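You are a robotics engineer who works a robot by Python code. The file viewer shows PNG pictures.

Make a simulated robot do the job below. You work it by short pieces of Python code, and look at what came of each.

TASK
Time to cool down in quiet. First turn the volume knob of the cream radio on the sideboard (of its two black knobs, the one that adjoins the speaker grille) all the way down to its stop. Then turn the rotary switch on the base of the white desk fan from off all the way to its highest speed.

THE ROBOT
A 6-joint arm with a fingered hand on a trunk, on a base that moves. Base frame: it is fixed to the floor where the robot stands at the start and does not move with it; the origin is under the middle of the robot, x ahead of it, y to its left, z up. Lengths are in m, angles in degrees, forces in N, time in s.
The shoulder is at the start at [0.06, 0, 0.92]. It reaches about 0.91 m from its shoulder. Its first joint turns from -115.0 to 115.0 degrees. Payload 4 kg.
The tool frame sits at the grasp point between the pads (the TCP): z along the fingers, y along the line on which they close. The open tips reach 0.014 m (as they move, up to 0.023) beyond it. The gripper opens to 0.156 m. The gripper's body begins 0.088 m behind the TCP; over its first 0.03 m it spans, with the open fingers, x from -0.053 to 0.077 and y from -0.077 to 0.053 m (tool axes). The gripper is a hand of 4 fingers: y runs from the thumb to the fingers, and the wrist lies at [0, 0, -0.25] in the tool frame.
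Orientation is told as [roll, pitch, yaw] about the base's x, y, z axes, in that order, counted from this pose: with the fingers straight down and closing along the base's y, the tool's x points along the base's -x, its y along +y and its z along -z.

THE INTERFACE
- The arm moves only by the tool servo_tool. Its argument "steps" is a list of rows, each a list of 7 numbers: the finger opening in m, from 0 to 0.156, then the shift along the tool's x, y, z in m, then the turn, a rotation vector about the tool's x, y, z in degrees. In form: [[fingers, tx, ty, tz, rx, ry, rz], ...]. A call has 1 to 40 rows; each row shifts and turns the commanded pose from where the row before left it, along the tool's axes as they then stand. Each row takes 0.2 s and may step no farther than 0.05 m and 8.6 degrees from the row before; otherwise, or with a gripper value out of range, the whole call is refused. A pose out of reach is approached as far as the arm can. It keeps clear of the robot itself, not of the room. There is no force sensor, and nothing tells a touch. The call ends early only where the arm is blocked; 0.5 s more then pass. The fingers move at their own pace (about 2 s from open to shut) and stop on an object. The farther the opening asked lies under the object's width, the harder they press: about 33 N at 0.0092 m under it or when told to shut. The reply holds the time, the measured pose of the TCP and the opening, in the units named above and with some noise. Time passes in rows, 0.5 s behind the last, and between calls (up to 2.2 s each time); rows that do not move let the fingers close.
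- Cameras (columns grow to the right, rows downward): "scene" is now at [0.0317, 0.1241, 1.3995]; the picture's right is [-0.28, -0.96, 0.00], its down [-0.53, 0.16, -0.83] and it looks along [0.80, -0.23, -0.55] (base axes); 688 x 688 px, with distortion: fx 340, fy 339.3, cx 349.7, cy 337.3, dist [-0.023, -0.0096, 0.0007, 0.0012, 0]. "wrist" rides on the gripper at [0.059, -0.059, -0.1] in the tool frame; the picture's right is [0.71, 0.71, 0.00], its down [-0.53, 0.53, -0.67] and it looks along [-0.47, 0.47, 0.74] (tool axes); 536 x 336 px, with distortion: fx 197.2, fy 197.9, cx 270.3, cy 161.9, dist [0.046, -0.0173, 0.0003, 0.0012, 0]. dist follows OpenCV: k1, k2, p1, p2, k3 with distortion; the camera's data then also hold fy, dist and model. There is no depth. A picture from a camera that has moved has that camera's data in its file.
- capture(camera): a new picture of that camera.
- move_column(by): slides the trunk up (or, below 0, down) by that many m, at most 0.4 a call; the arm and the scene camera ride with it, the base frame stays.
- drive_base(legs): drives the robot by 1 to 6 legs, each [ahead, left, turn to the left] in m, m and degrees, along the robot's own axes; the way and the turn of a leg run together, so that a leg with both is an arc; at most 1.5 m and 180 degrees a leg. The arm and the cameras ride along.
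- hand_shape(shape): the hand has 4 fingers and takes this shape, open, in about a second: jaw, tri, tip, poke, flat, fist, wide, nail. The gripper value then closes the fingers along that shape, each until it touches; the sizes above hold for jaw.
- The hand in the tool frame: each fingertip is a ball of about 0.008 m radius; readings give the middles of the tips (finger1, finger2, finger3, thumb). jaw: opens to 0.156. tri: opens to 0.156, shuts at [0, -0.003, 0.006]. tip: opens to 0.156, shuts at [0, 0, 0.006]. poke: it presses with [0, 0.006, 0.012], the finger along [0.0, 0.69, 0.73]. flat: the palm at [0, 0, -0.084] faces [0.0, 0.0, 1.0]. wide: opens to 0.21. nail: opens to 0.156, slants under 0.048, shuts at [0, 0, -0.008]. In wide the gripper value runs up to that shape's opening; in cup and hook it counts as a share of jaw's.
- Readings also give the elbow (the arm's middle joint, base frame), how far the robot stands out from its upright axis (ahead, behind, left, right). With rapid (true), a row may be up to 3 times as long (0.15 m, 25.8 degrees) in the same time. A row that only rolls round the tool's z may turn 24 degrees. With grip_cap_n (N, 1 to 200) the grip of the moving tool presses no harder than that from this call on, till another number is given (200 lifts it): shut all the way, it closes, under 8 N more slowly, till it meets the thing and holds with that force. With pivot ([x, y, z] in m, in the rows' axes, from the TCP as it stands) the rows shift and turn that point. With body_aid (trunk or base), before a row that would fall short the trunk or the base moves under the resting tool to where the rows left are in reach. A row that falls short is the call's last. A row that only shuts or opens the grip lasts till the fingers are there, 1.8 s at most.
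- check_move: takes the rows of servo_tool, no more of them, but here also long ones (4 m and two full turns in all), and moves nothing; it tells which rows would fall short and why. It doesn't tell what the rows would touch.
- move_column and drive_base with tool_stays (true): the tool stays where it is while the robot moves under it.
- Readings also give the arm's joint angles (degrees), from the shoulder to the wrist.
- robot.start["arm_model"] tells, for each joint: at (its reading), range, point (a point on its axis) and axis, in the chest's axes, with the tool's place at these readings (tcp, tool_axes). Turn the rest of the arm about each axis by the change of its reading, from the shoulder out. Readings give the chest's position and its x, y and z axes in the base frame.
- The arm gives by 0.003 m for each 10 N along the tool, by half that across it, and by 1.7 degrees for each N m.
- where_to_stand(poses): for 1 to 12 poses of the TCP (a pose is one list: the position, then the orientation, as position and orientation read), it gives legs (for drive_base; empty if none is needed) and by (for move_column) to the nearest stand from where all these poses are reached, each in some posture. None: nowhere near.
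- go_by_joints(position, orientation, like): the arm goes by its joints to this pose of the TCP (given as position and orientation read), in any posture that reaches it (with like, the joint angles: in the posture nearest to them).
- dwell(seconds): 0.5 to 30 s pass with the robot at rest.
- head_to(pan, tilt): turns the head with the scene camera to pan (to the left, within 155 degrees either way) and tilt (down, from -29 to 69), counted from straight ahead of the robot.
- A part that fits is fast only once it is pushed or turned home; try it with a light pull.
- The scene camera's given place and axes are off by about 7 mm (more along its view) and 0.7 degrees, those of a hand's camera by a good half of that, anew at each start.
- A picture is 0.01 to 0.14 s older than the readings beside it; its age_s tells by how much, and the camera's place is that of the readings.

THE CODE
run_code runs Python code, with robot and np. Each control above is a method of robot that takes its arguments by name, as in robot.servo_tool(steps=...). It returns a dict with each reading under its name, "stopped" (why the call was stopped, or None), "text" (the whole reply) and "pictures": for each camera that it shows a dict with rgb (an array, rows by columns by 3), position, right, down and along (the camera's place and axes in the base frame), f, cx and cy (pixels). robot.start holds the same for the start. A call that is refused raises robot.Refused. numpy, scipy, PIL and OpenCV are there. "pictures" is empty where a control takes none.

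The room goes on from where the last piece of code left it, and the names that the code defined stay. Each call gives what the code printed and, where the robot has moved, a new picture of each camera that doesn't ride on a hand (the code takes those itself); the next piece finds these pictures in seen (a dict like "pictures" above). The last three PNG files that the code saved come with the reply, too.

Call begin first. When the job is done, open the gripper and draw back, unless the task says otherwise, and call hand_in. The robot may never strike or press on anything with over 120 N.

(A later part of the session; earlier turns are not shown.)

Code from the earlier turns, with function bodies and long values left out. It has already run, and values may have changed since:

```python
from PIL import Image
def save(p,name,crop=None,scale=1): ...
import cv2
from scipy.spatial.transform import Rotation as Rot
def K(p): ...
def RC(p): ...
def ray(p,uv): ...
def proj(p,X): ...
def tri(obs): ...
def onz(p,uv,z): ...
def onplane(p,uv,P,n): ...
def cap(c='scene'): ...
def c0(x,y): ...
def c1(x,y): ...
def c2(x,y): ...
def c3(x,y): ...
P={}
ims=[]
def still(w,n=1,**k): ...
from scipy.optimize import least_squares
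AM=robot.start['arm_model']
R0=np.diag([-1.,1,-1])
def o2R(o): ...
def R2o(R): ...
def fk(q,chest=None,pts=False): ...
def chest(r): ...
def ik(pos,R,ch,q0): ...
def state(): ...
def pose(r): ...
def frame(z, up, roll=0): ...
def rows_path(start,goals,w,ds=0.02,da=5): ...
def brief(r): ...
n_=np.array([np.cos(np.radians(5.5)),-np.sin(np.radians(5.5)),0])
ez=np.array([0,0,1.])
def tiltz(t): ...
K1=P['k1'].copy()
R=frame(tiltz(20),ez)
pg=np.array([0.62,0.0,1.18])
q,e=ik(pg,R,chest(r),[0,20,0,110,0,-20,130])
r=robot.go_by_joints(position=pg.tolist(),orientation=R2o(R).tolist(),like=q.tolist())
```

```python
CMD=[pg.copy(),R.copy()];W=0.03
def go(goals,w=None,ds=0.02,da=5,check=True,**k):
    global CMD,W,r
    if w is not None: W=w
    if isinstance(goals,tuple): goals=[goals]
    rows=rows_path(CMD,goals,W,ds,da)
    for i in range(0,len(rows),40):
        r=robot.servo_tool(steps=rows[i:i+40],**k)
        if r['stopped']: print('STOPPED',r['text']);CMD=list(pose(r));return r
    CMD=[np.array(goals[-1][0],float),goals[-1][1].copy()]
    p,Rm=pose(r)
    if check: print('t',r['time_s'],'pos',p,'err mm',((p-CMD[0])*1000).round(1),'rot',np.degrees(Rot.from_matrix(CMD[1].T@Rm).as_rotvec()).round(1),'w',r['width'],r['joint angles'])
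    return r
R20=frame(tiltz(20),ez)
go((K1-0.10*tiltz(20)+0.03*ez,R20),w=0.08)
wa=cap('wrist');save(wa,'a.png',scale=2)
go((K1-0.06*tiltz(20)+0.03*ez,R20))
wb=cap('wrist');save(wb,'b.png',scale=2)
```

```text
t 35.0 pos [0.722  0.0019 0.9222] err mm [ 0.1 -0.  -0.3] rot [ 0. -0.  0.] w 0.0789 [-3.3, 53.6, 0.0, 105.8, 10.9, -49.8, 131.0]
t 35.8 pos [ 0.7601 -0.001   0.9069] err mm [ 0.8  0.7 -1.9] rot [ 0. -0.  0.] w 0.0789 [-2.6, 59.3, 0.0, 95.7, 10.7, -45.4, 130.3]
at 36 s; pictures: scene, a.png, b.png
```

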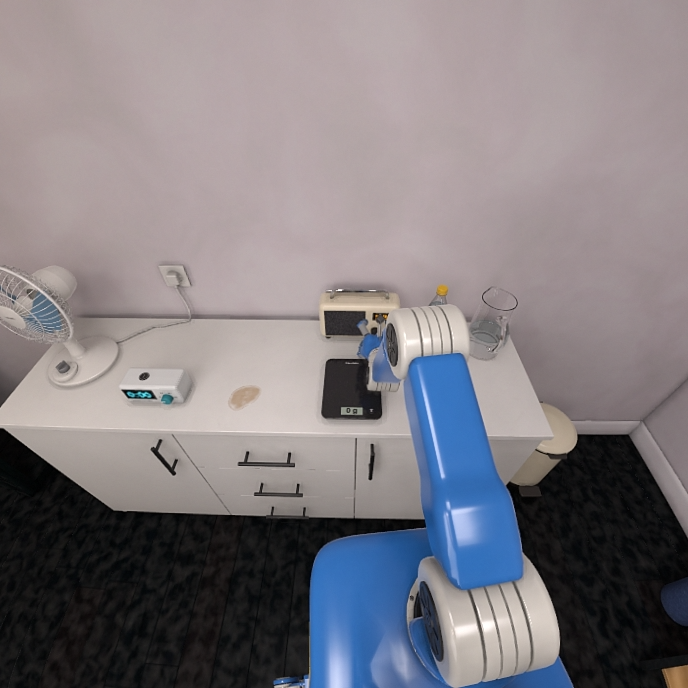

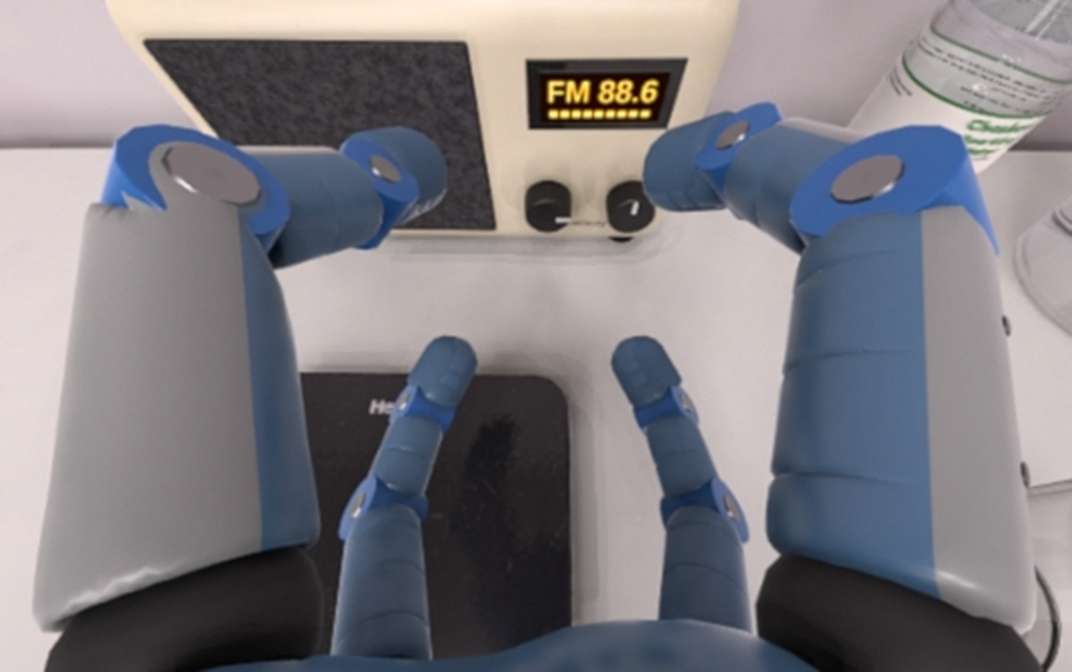

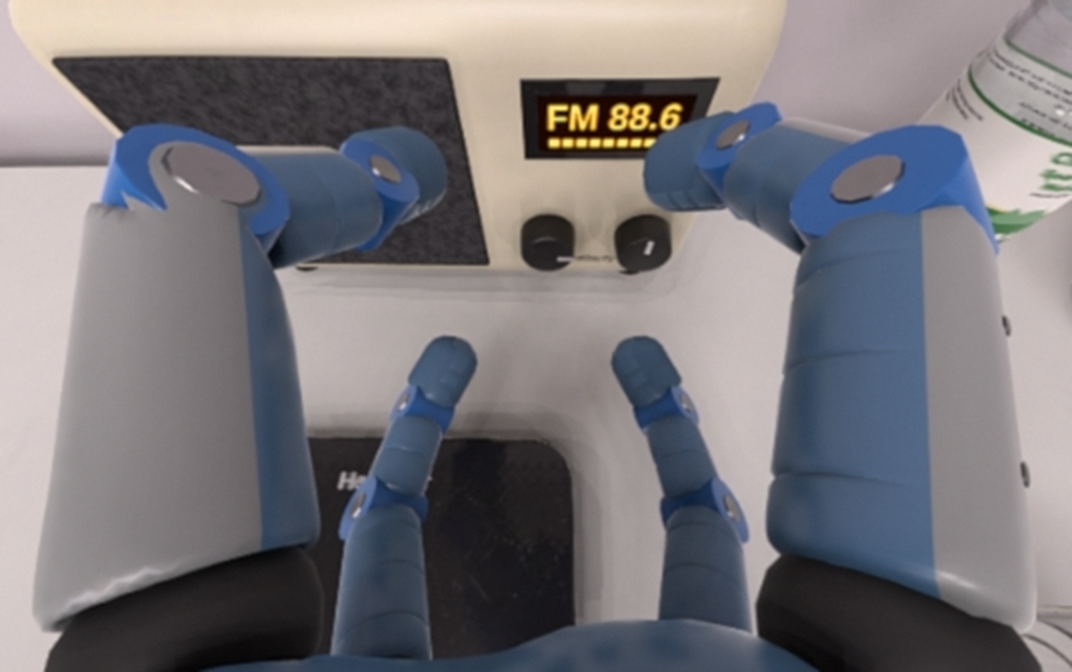

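```python
left=np.cross(ez,n_)
views=[]
def snap():
    global r
    r=state();p=cap('wrist');p['tool']=pose(r);p['tips']=np.array(r['fingertips']);return p
views.append(snap())
base=K1-0.075*tiltz(20)+0.035*ez
def aim(off,roll=0,t=20,yaw=0):
    z=Rot.from_euler('z',yaw,degrees=True).apply(tiltz(t));return (base+off,frame(z,ez,roll))
for g in [aim(0.06*left,0,20,-20),aim(-0.04*left,0,20,10),aim(0.05*ez+0.02*n_,0,35),aim(0*ez,-60),aim(-0.015*ez-0.01*n_,-100,18)]:
    go(g,w=0.1);views.append(snap())
for i in range(3):
    Image.fromarray(np.vstack([views[2*i]['rgb'],views[2*i+1]['rgb']])).resize((1072,1344),Image.LANCZOS).save(f'v{i}.png')
```

```text
t 37.6 pos [0.7523 0.0589 0.9188] err mm [ 1.3 -0.5 -0.2] rot [0.  0.  0.3] w 0.0998 [-18.5, 61.7, 0.0, 86.6, 58.7, -49.7, 106.7]
t 39.8 pos [ 0.743  -0.0396  0.9198] err mm [1.6 0.5 0.8] rot [ 0.2  0.1 -0. ] w 0.0994 [7.3, 56.2, 0.0, 100.3, -15.0, -47.2, 141.2]
t 41.6 pos [ 0.7653 -0.0034  0.9691] err mm [ 0.1 -1.2  0.1] rot [-0.1 -0.3  0.1] w 0.0994 [-1.9, 45.9, 0.0, 94.1, 22.3, -15.7, 117.7]
t 45.2 pos [ 0.7445 -0.      0.9181] err mm [-0.8  0.3 -0.9] rot [ 0.1 -0.3 -0. ] w 0.0994 [-2.9, 56.2, 0.0, 100.2, 10.9, -46.4, 70.4]
t 47.9 pos [0.7352 0.0011 0.9034] err mm [-0.1  0.5 -0.6] rot [-0.1 -0.2  0. ] w 0.0994 [-3.2, 58.9, 0.0, 101.0, 10.8, -52.0, 31.1]
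at 48 s; pictures: scene, v0.png, v1.png, v2.png
```

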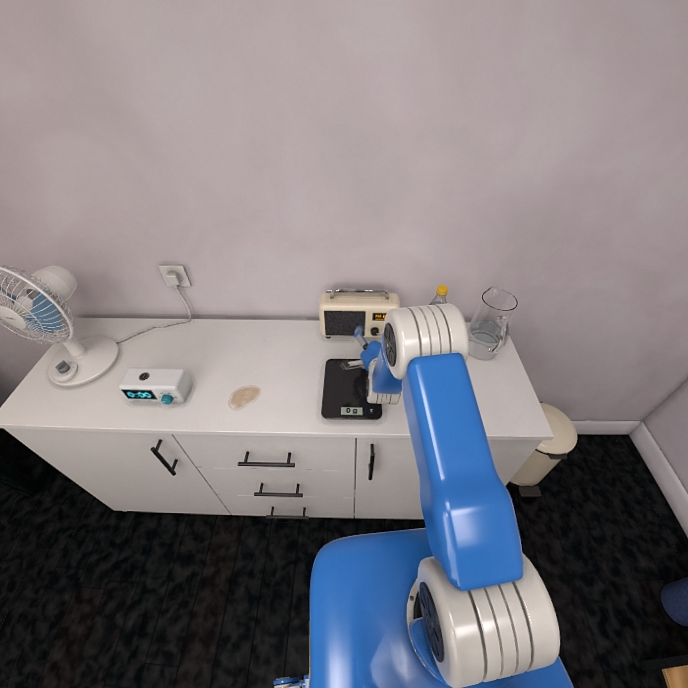

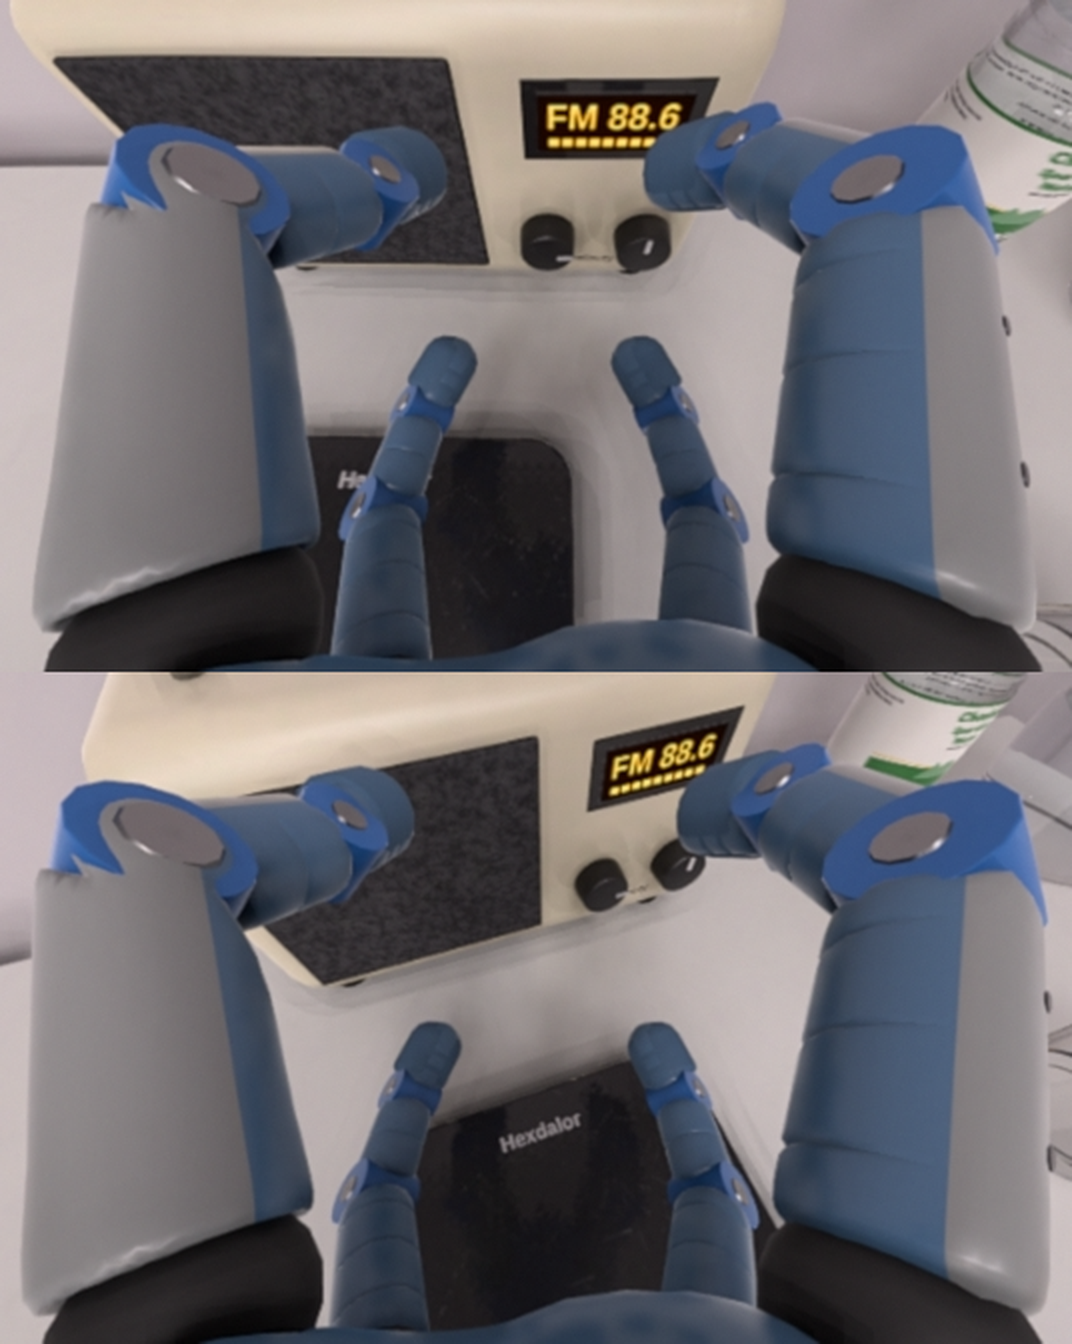

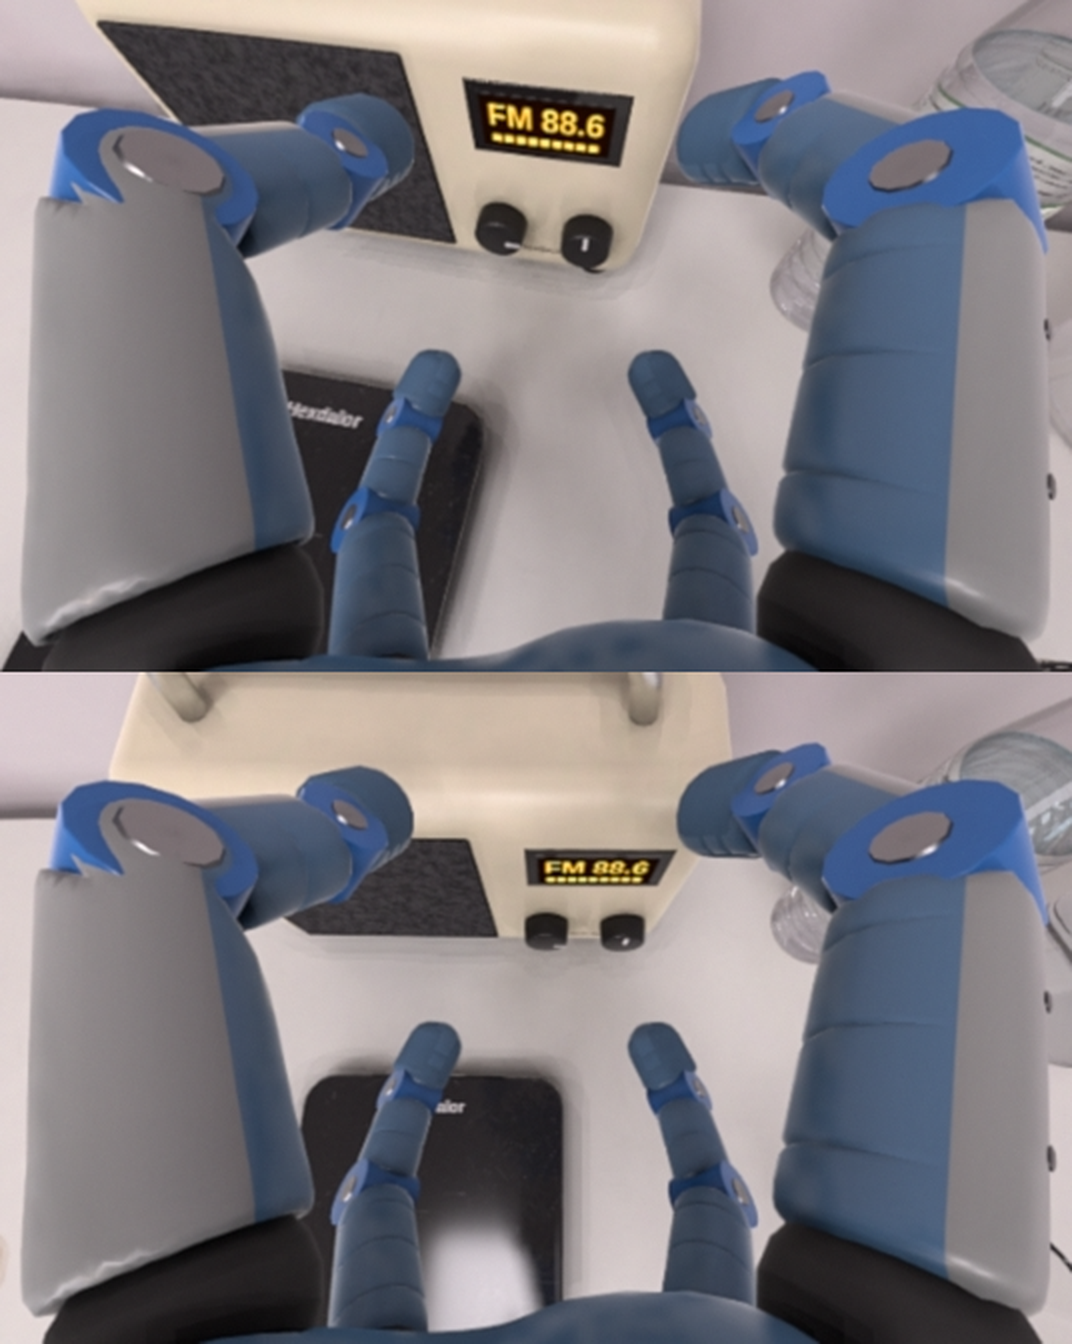

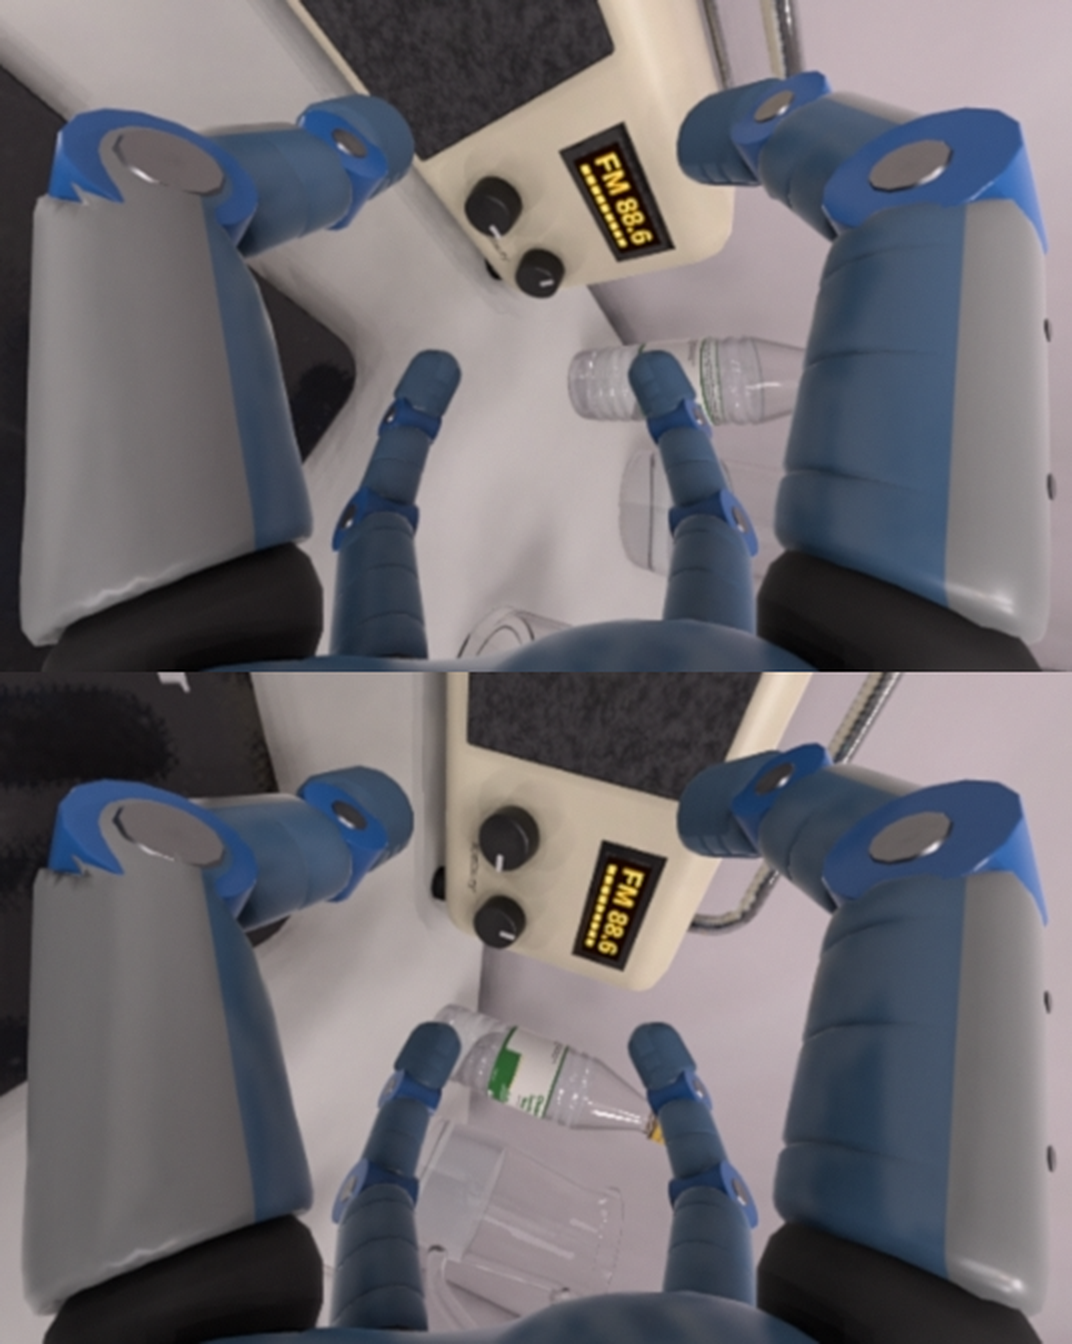

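```python
obs=[dict(dTL=(520,79),dTR=(720,78),dBL=(525,159),gTR=(447,58),gBR=(490,265),gTL=(53,57),m1=(564,259),m2=(649,247)),
dict(dTL=(594,69),dTR=(744,34),dBL=(587,140),gTR=(538,64),gBR=(541,252),m1=(621,222),m2=(692,191)),
dict(dTL=(463,78),dTR=(634,97),dBL=(476,148),dBR=(620,166),gTR=(401,53),gBR=(456,244),gTL=(97,20),m1=(512,245),m2=(585,244)),
dict(dTL=(525,177),dTR=(676,178),dBL=(529,213),dBR=(658,214),gTR=(468,167),gBR=(497,265),m2=(625,269)),
dict(dTL=(623,122),dTR=(675,249),dBL=(559,151),dBR=(618,262),gTR=(614,52),gBR=(423,161),m1=(494,231),m2=(546,283)),
dict(dTL=(667,185),dTR=(624,298),dBL=(604,168),dBR=(572,283),gBR=(467,71),m1=(499,190),m2=(507,264))]
names=sorted({k for o in obs for k in o})
def fix(p,c):
    q=dict(p);Rc=RC(p);q['position']=np.array(p['position'])+Rc@c[:3];R2=Rc@Rot.from_rotvec(c[3:6]).as_matrix()
    q['right'],q['down'],q['along']=R2.T;return q
X0={n:tri([(views[i],np.array(o[n])/2-.5) for i,o in enumerate(obs) if n in o])[0] for n in names}
def res(x):
    out=[]
    for i,o in enumerate(obs):
        q=fix(fix(views[i],x[:6]),x[6+6*i:12+6*i])
        for n,uv in o.items():
            j=names.index(n);out+=list((proj(q,x[42+3*j:45+3*j])[0]-(np.array(uv)/2-.5))/0.4)
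    out+=list(x[:3]/0.004)+list(x[3:6]/np.radians(0.4))
    for i in range(6): out+=list(x[6+6*i:9+6*i]/0.0005)+list(x[9+6*i:12+6*i]/np.radians(0.08))
    return np.array(out)
s=least_squares(res,np.r_[np.zeros(42),np.concatenate([X0[n] for n in names])],x_scale=0.001)
CAL=s.x[:6];print(CAL[:3]*1000,np.degrees(CAL[3:]),np.sqrt(np.mean(s.fun**2)))
cov=np.linalg.inv(s.jac.T@s.jac);print(np.sqrt(np.diag(cov))[[0,1,2,42,43,44]]*1000)
X={n:s.x[42+3*j:45+3*j] for j,n in enumerate(names)}
for n in names: print(n,X[n],X0[n])
VF=[fix(fix(views[i],CAL),s.x[6+6*i:12+6*i]) for i in range(6)]
```

```text
[-0.2784  4.7157  5.6211] [-0.2434 -0.3848 -0.0663] 0.5873620790823687
[0.9232 1.8514 3.2665 1.5629 0.4922 0.8707]
dBL [0.8295 0.0002 0.8996] [ 0.8387 -0.0005  0.9006]
dBR [ 0.8221 -0.0662  0.9001] [ 0.8326 -0.069   0.8999]
dTL [0.8302 0.0004 0.9305] [ 0.839  -0.0001  0.9332]
dTR [ 0.8223 -0.0657  0.931 ] [ 0.8303 -0.0689  0.9344]
gBR [0.831  0.024  0.8285] [0.8409 0.0241 0.8252]
gTL [0.8449 0.1516 0.9377] [0.8468 0.1497 0.9448]
gTR [0.8328 0.0237 0.9368] [0.8385 0.0233 0.9419]
m1 [ 0.8109 -0.0157  0.8551] [ 0.8201 -0.0173  0.8534]
m2 [ 0.8064 -0.0547  0.8647] [ 0.8147 -0.0583  0.8639]
at 48 s; pictures: none, as the robot has not moved
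```

```python
from PIL import ImageDraw
def overlay(p,curves,crop=None,scale=4):
    im=Image.fromarray(p['rgb']);crop=crop or (0,0,im.width,im.height)
    im=im.crop(crop);im=im.resize((im.width*scale,im.height*scale),Image.BICUBIC);d=ImageDraw.Draw(im)
    for pts,col in curves:
        uv=(proj(p,pts)-np.array(crop[:2])+.5)*scale
        if len(uv)==1: d.ellipse([uv[0,0]-2,uv[0,1]-2,uv[0,0]+2,uv[0,1]+2],fill=col)
        else: d.line([tuple(a) for a in uv],fill=col,width=1)
    return im
def circ(c,ax,rad):
    ax=np.array(ax,float)/np.linalg.norm(ax);a=np.cross(ax,[0.3,0.5,0.8]);a/=np.linalg.norm(a);b=np.cross(ax,a);t=np.linspace(0,2*np.pi,49)
    return c+rad*(np.outer(np.cos(t),a)+np.outer(np.sin(t),b))
def tipcurves(p,col,rad=0.008):
    pos,Rt=p['tool'];return [(circ(pos+Rt@t,pos+Rt@t-p['position'],rad),col) for t in p['tips']]
overlay(VF[0],tipcurves(VF[0],'lime'),(150,40,400,230),5).save('a.png')
overlay(views[0],tipcurves(views[0],'red'),(150,40,400,230),5).save('b.png')
ims=[]
for v in VF:
    c=proj(v,K1-0.02*left)[0].astype(int);ims.append(np.array(overlay(v,[],(c[0]-50,c[1]-50,c[0]+50,c[1]+50),5)))
Image.fromarray(np.vstack([np.hstack(ims[:3]),np.hstack(ims[3:])])).save('c.png')
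```

```text
at 48 s; pictures: a.png, b.png, c.png
```

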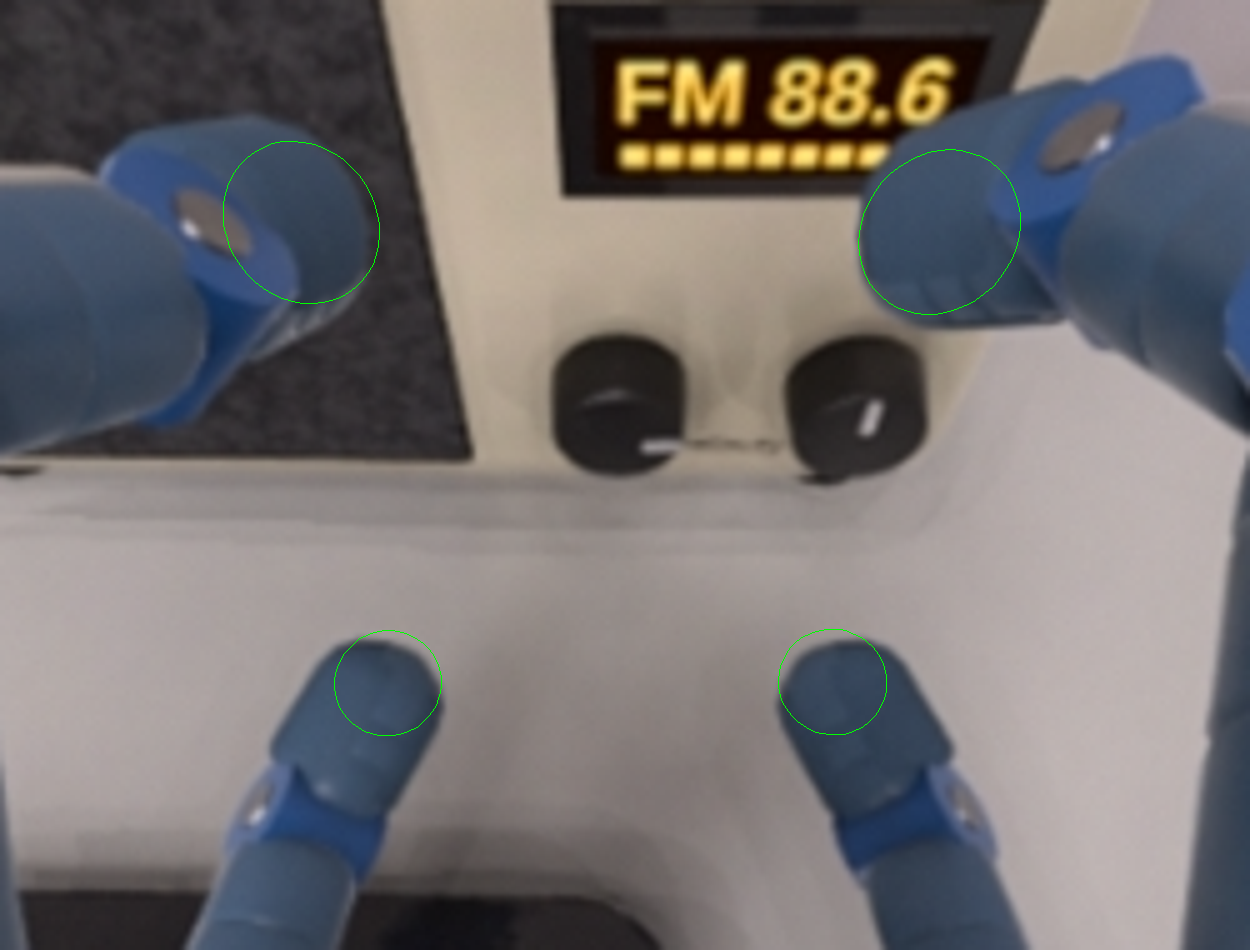

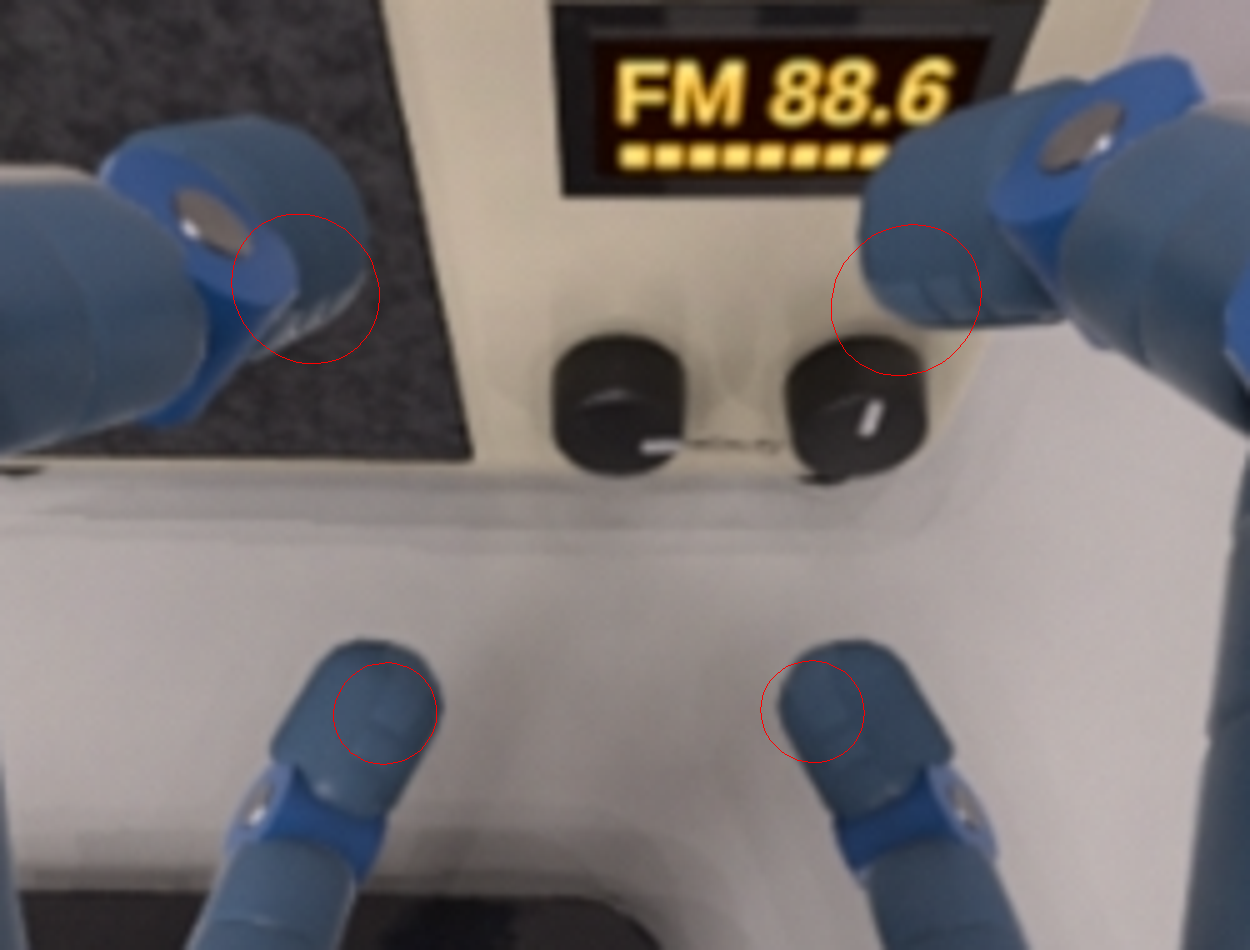

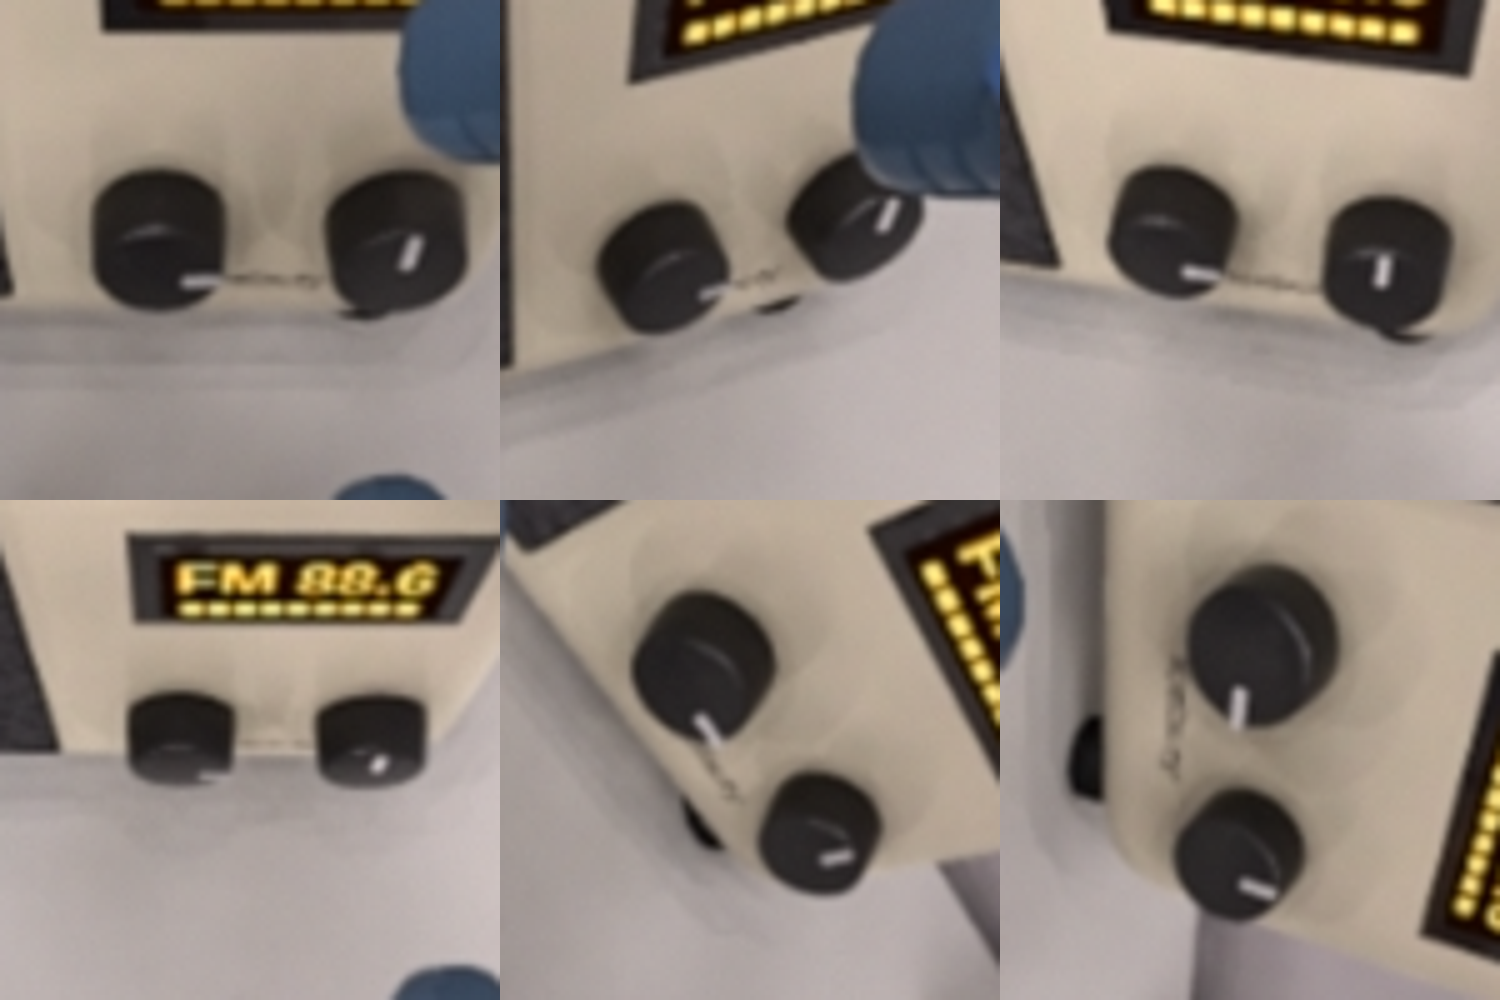

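```python
from scipy.spatial import ConvexHull
from scipy import ndimage as ndi
n_=np.array([np.cos(np.radians(6)),-np.sin(np.radians(6)),0]);left=np.cross(ez,n_)
def outline(v,c3):
    g=cv2.resize(v['rgb'],None,fx=4,fy=4,interpolation=cv2.INTER_CUBIC)[:,:,0].astype(float)
    c=((proj(v,c3)[0]+.5)*4).astype(int)
    m=(g<100);m=ndi.binary_opening(m,iterations=2);lab,_=ndi.label(m)
    win=lab[c[1]-6:c[1]+7,c[0]-6:c[0]+7];l=np.bincount(win[win>0]).argmax()
    cs,_=cv2.findContours((lab==l).astype(np.uint8),cv2.RETR_EXTERNAL,cv2.CHAIN_APPROX_NONE)
    return (max(cs,key=len)[:,0]+.5)/4-.5
def cylres(v,pts,f,rad,h,ax):
    uv=proj(v,np.vstack([circ(f,ax,rad),circ(f+ax*h,ax,rad)]));H=ConvexHull(uv).equations
    return (pts@H[:,:2].T+H[:,2]).max(1)
out={}
for nm,c,vs in (('k1',P['k1'],[0,1,2,3,4,5]),('k2',P['k2'],[0,2,3,4,5])):
    ol={i:outline(VF[i],c+0.003*n_)[::3] for i in vs}
    f=lambda x:np.concatenate([cylres(VF[i],ol[i],x[:3],x[3],x[4],n_) for i in vs])
    s2=least_squares(f,np.r_[c-0.004*n_,0.0135,0.017],loss='soft_l1',f_scale=0.3,x_scale=0.001)
    out[nm]=s2.x;print(nm,s2.x,np.median(np.abs(s2.fun)))
KF=out['k1'][:3];K2F=out['k2'][:3]
print('sep',np.linalg.norm(KF-K2F),'face depth',[(round(float((X[k]-KF)@n_),4)) for k in names],names)
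d=X['m1']-KF;print('pointer',np.degrees(np.arctan2(-d@left,d[2])))
d=X['m2']-K2F;print('pointer2',np.degrees(np.arctan2(-d@left,d[2])))
ims=[]
for v in VF:
    cv=[(circ(o[:3]+n_*h,n_,o[3]),'lime') for o in out.values() for h in (0,o[4])]
    c=proj(v,K1-0.02*left)[0].astype(int);ims.append(np.array(overlay(v,cv,(c[0]-50,c[1]-50,c[0]+50,c[1]+50),5)))
Image.fromarray(np.vstack([np.hstack(ims[:3]),np.hstack(ims[3:])])).save('c.png')
```

```text
k1 [ 0.8147 -0.0078  0.8557  0.0134  0.0131] 0.28550323973473724
k2 [ 0.809  -0.0548  0.8554  0.0132  0.0142] 0.32635575731447375
sep 0.047278938727547126 face depth [0.014, 0.0135, 0.0146, 0.0137, 0.0129, 0.0134, 0.0147, -0.0029, -0.0033] ['dBL', 'dBR', 'dTL', 'dTR', 'gBR', 'gTL', 'gTR', 'm1', 'm2']
pointer 94.11723143302176
pointer2 1.1340116027095748
at 48 s; pictures: c.png
```

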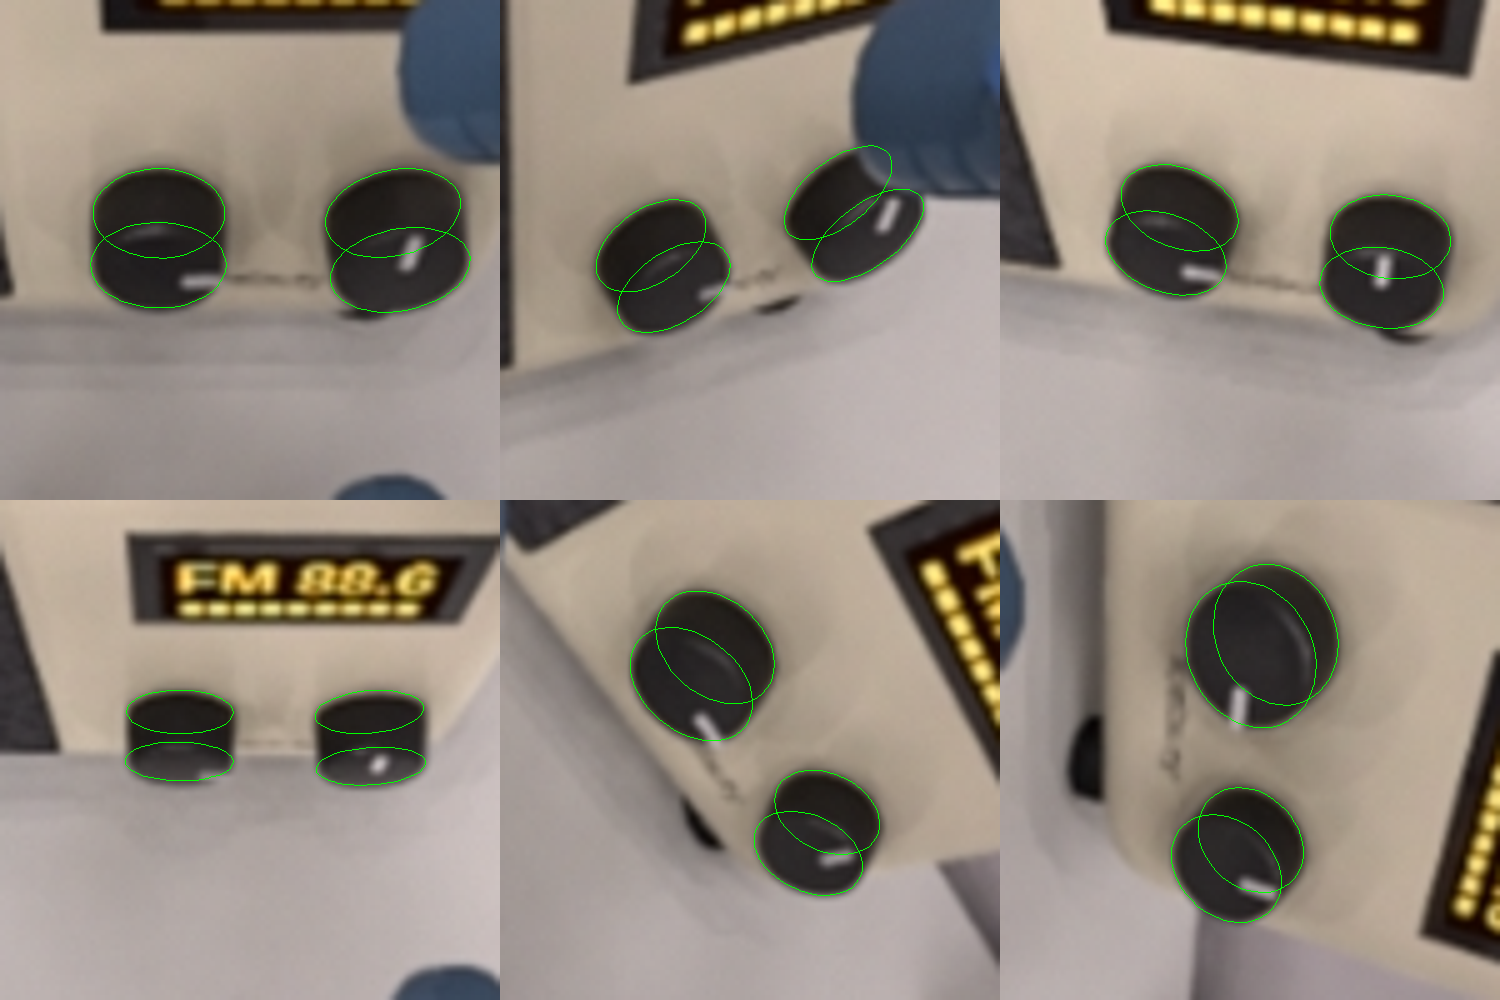

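```python
h=lambda x,y:(x/2-.5,y/2-.5)
waF=fix(wa,CAL)
print('H',tri([(VF[0],h(345,479)),(VF[1],h(506,473)),(waF,h(377,406))]))
print('r',tri([(VF[1],h(578,447)),(VF[2],h(359,421)),(VF[3],h(462,435)),(VF[0],h(430,479))]))
for v,uvs in ((VF[0],[(572,480),(573,620),(530,439),(320,436)]),(VF[3],[(562,440),(562,600),(530,405),(340,404),(304,440)])):
    print([onz(v,h(*uv),0.822) for uv in uvs])
for uv in [(326,360),(379,360),(382,417),(322,417)]: print(onz(seen['scene'],uv,0.82))
# hand geometry at working width
go((base+0.03*ez,frame(tiltz(10),ez,0)),w=0.034)
still(0.034,2);v=snap();vf=fix(v,CAL);save(v,'a.png',scale=3)
robot.head_to(pan=-5,tilt=45);ps=cap();save(ps,'b.png',(330,280,450,420),8)
```

```text
H (array([0.724 , 0.0943, 0.8154]), [array([0.7, 0.8]), array([-0.2, -0.7]), array([-0.8, -0.1])])
r (array([0.7197, 0.0562, 0.8175]), [array([-0.1, -0.9]), array([0.2, 0.3]), array([ 0.1, -0.3]), array([-0.9,  1.1])])
[array([ 0.7135, -0.0092,  0.822 ]), array([ 0.6642, -0.0031,  0.822 ]), array([0.733 , 0.0082, 0.822 ]), array([0.744 , 0.1065, 0.822 ])]
[array([ 0.7105, -0.0087,  0.822 ]), array([0.6219, 0.0007, 0.822 ]), array([0.7342, 0.01  , 0.822 ]), array([0.7467, 0.1341, 0.822 ]), array([0.7263, 0.1562, 0.822 ])]
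[0.7376 0.1559 0.82  ]
[ 0.723  -0.0106  0.82  ]
[0.5178 0.0118 0.82  ]
[0.5321 0.1748 0.82  ]
t 52.9 pos [ 0.7456 -0.0013  0.9492] err mm [ 0.3 -1.   0.2] rot [-0.1  0.1 -0.1] w 0.0332 [-3.4, 57.2, 0.0, 101.5, 10.9, -59.0, 130.9]
at 55 s; pictures: scene, a.png, b.png
```

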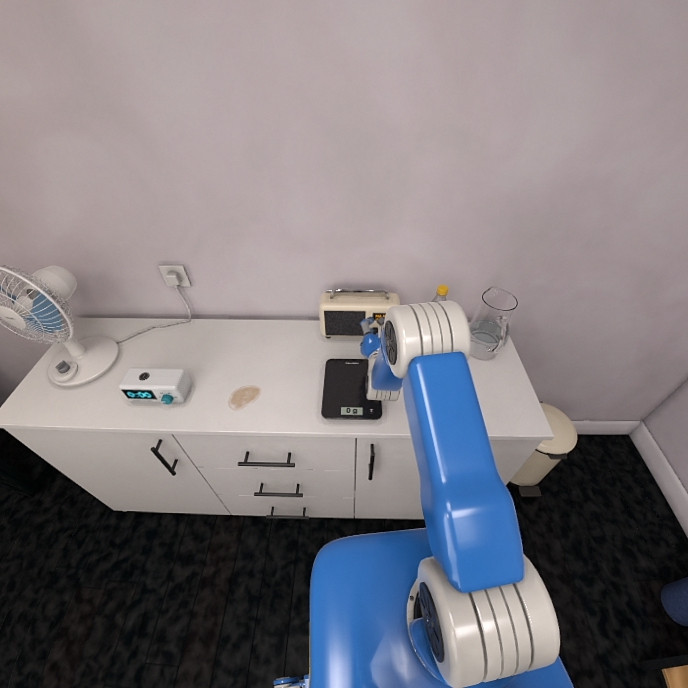

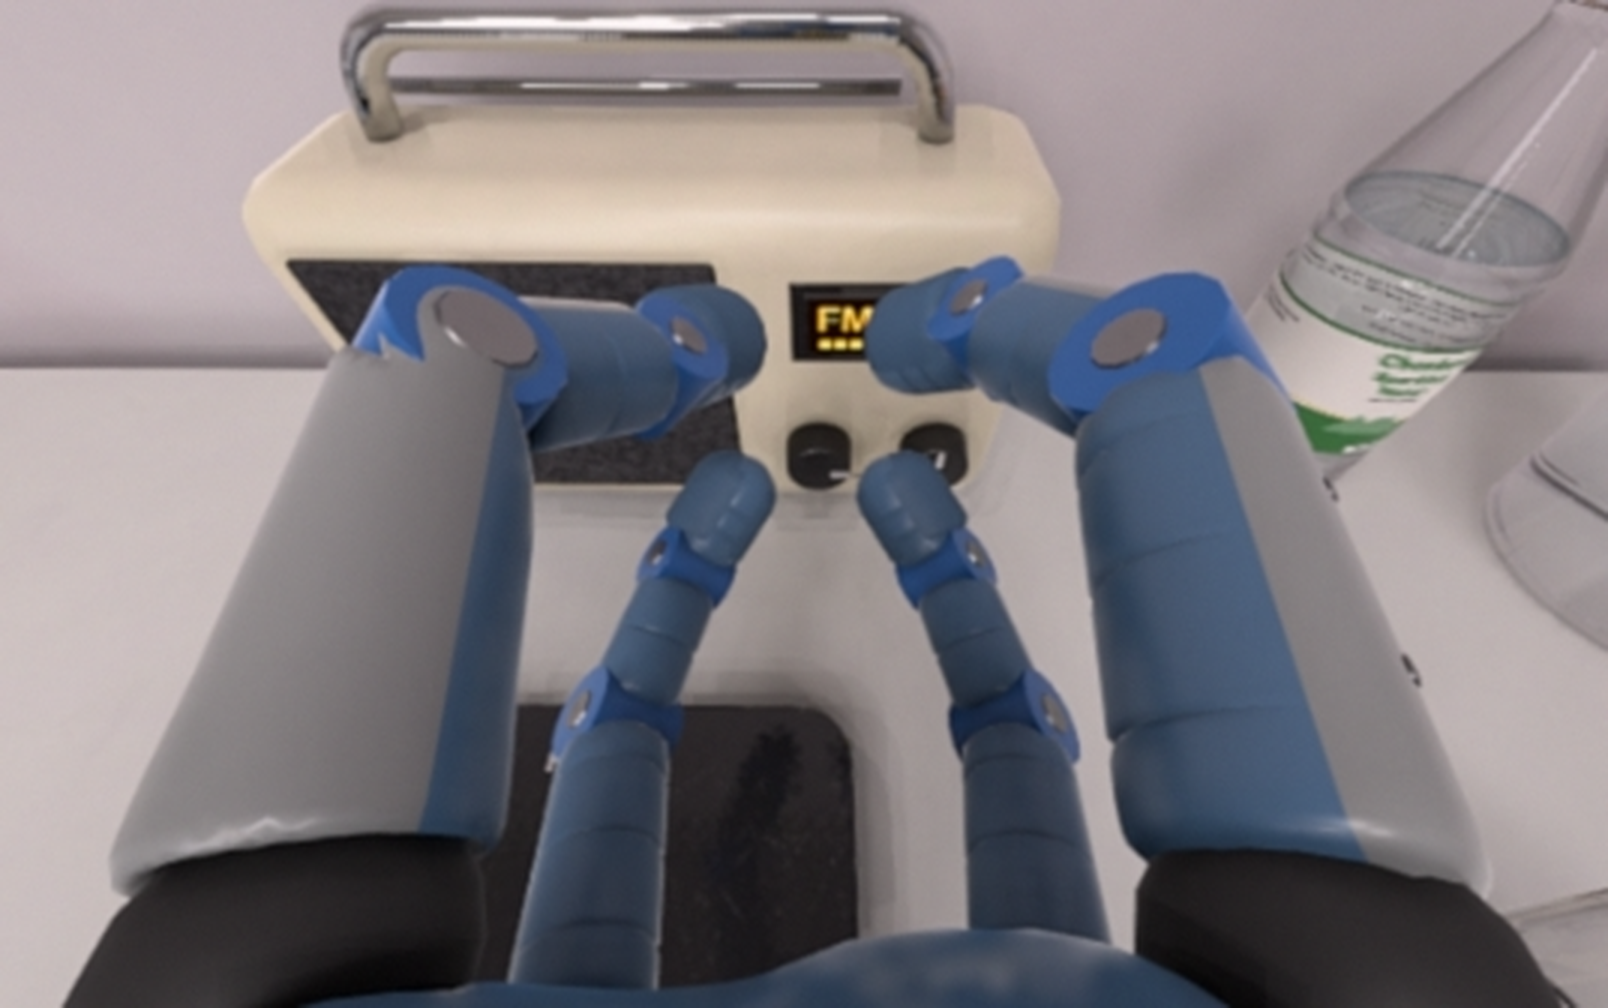

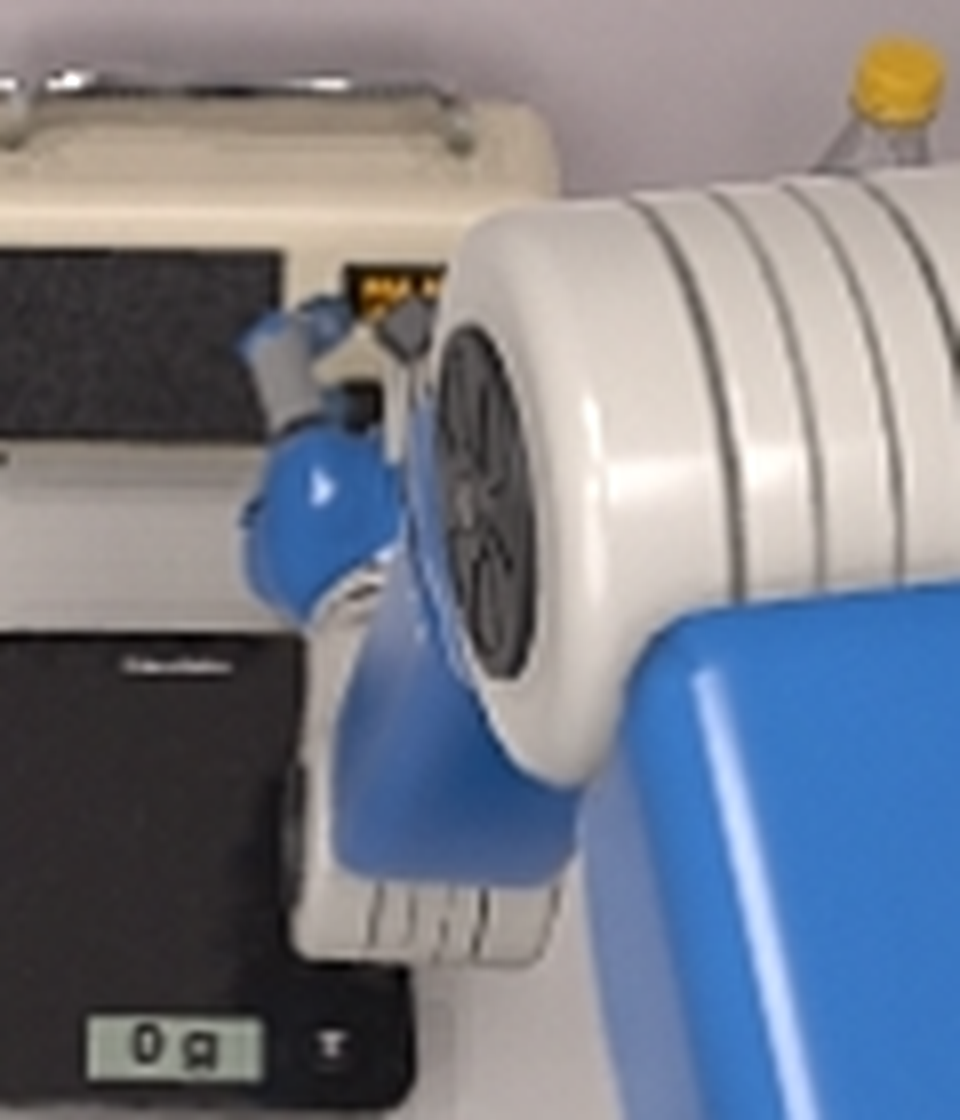

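```python
pos,Rt=v['tool']
t3=lambda x,y:(x/3-.5,y/3-.5)
def intool(uv,axis,off=0):
    return Rt.T@(onplane(vf,t3(*uv),pos+Rt[:,axis]*off,Rt[:,axis])-pos)
print(v['tips'],proj(vf,pos+v['tips']@Rt.T)*3)
print('LL (x<0) distal',intool((685,568),1),'mid',intool((615,725),1),'prox',intool((590,960),1))
print('LR (y>0) distal',intool((945,568),0),'mid',intool((1015,720),0),'prox',intool((1035,920),0))
for off in (0.008,0.01,0.012):
    print(off,'hubs LL',intool((655,556),1,-off),intool((578,708),1,-off),'UL',intool((686,334),0,-off),intool((486,328),0,-off))
_,_,js=fk(r['joint angles'],chest(r),True)
wp=js[5];print('wrist',wp)
ax=fk(r['joint angles'],chest(r))[1]
cv=[(circ(wp,left,rad),'lime') for rad in (0.045,)]+[(circ(wp+s_*0.04*left,left,0.045),'red') for s_ in (-1,1)]+[(circ(pos-Rt[:,2]*d,Rt[:,2],0.053),'yellow') for d in (0.09,0.12)]
overlay(ps,cv,(330,280,450,420),8).save('b.png')
```

```text
[[ 0.0252 -0.0003  0.0052]
 [ 0.0001  0.0253  0.0063]
 [-0.0246  0.0006  0.0061]
 [ 0.     -0.0247  0.0058]] [[918.8747 343.1041]
 [901.8638 476.6149]
 [756.0875 477.0231]
 [741.4869 344.5478]]
LL (x<0) distal [-0.049   0.     -0.0075] mid [-0.0639  0.     -0.041 ] prox [-0.0517  0.     -0.0809]
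LR (y>0) distal [-0.      0.0363 -0.0148] mid [-0.      0.0507 -0.0442] prox [-0.      0.0406 -0.0773]
0.008 hubs LL [-0.0497 -0.008  -0.0082] [-0.066  -0.008  -0.0394] UL [-0.008  -0.0335  0.0096] [-0.008  -0.0603 -0.0249]
0.01 hubs LL [-0.0454 -0.01   -0.012 ] [-0.061 -0.01  -0.042] UL [-0.01   -0.0328  0.0133] [-0.01   -0.0605 -0.0224]
0.012 hubs LL [-0.0411 -0.012  -0.0159] [-0.0561 -0.012  -0.0446] UL [-0.012 -0.032  0.017] [-0.012  -0.0606 -0.0198]
wrist [0.5004 0.0261 0.9925]
at 55 s; pictures: b.png
```

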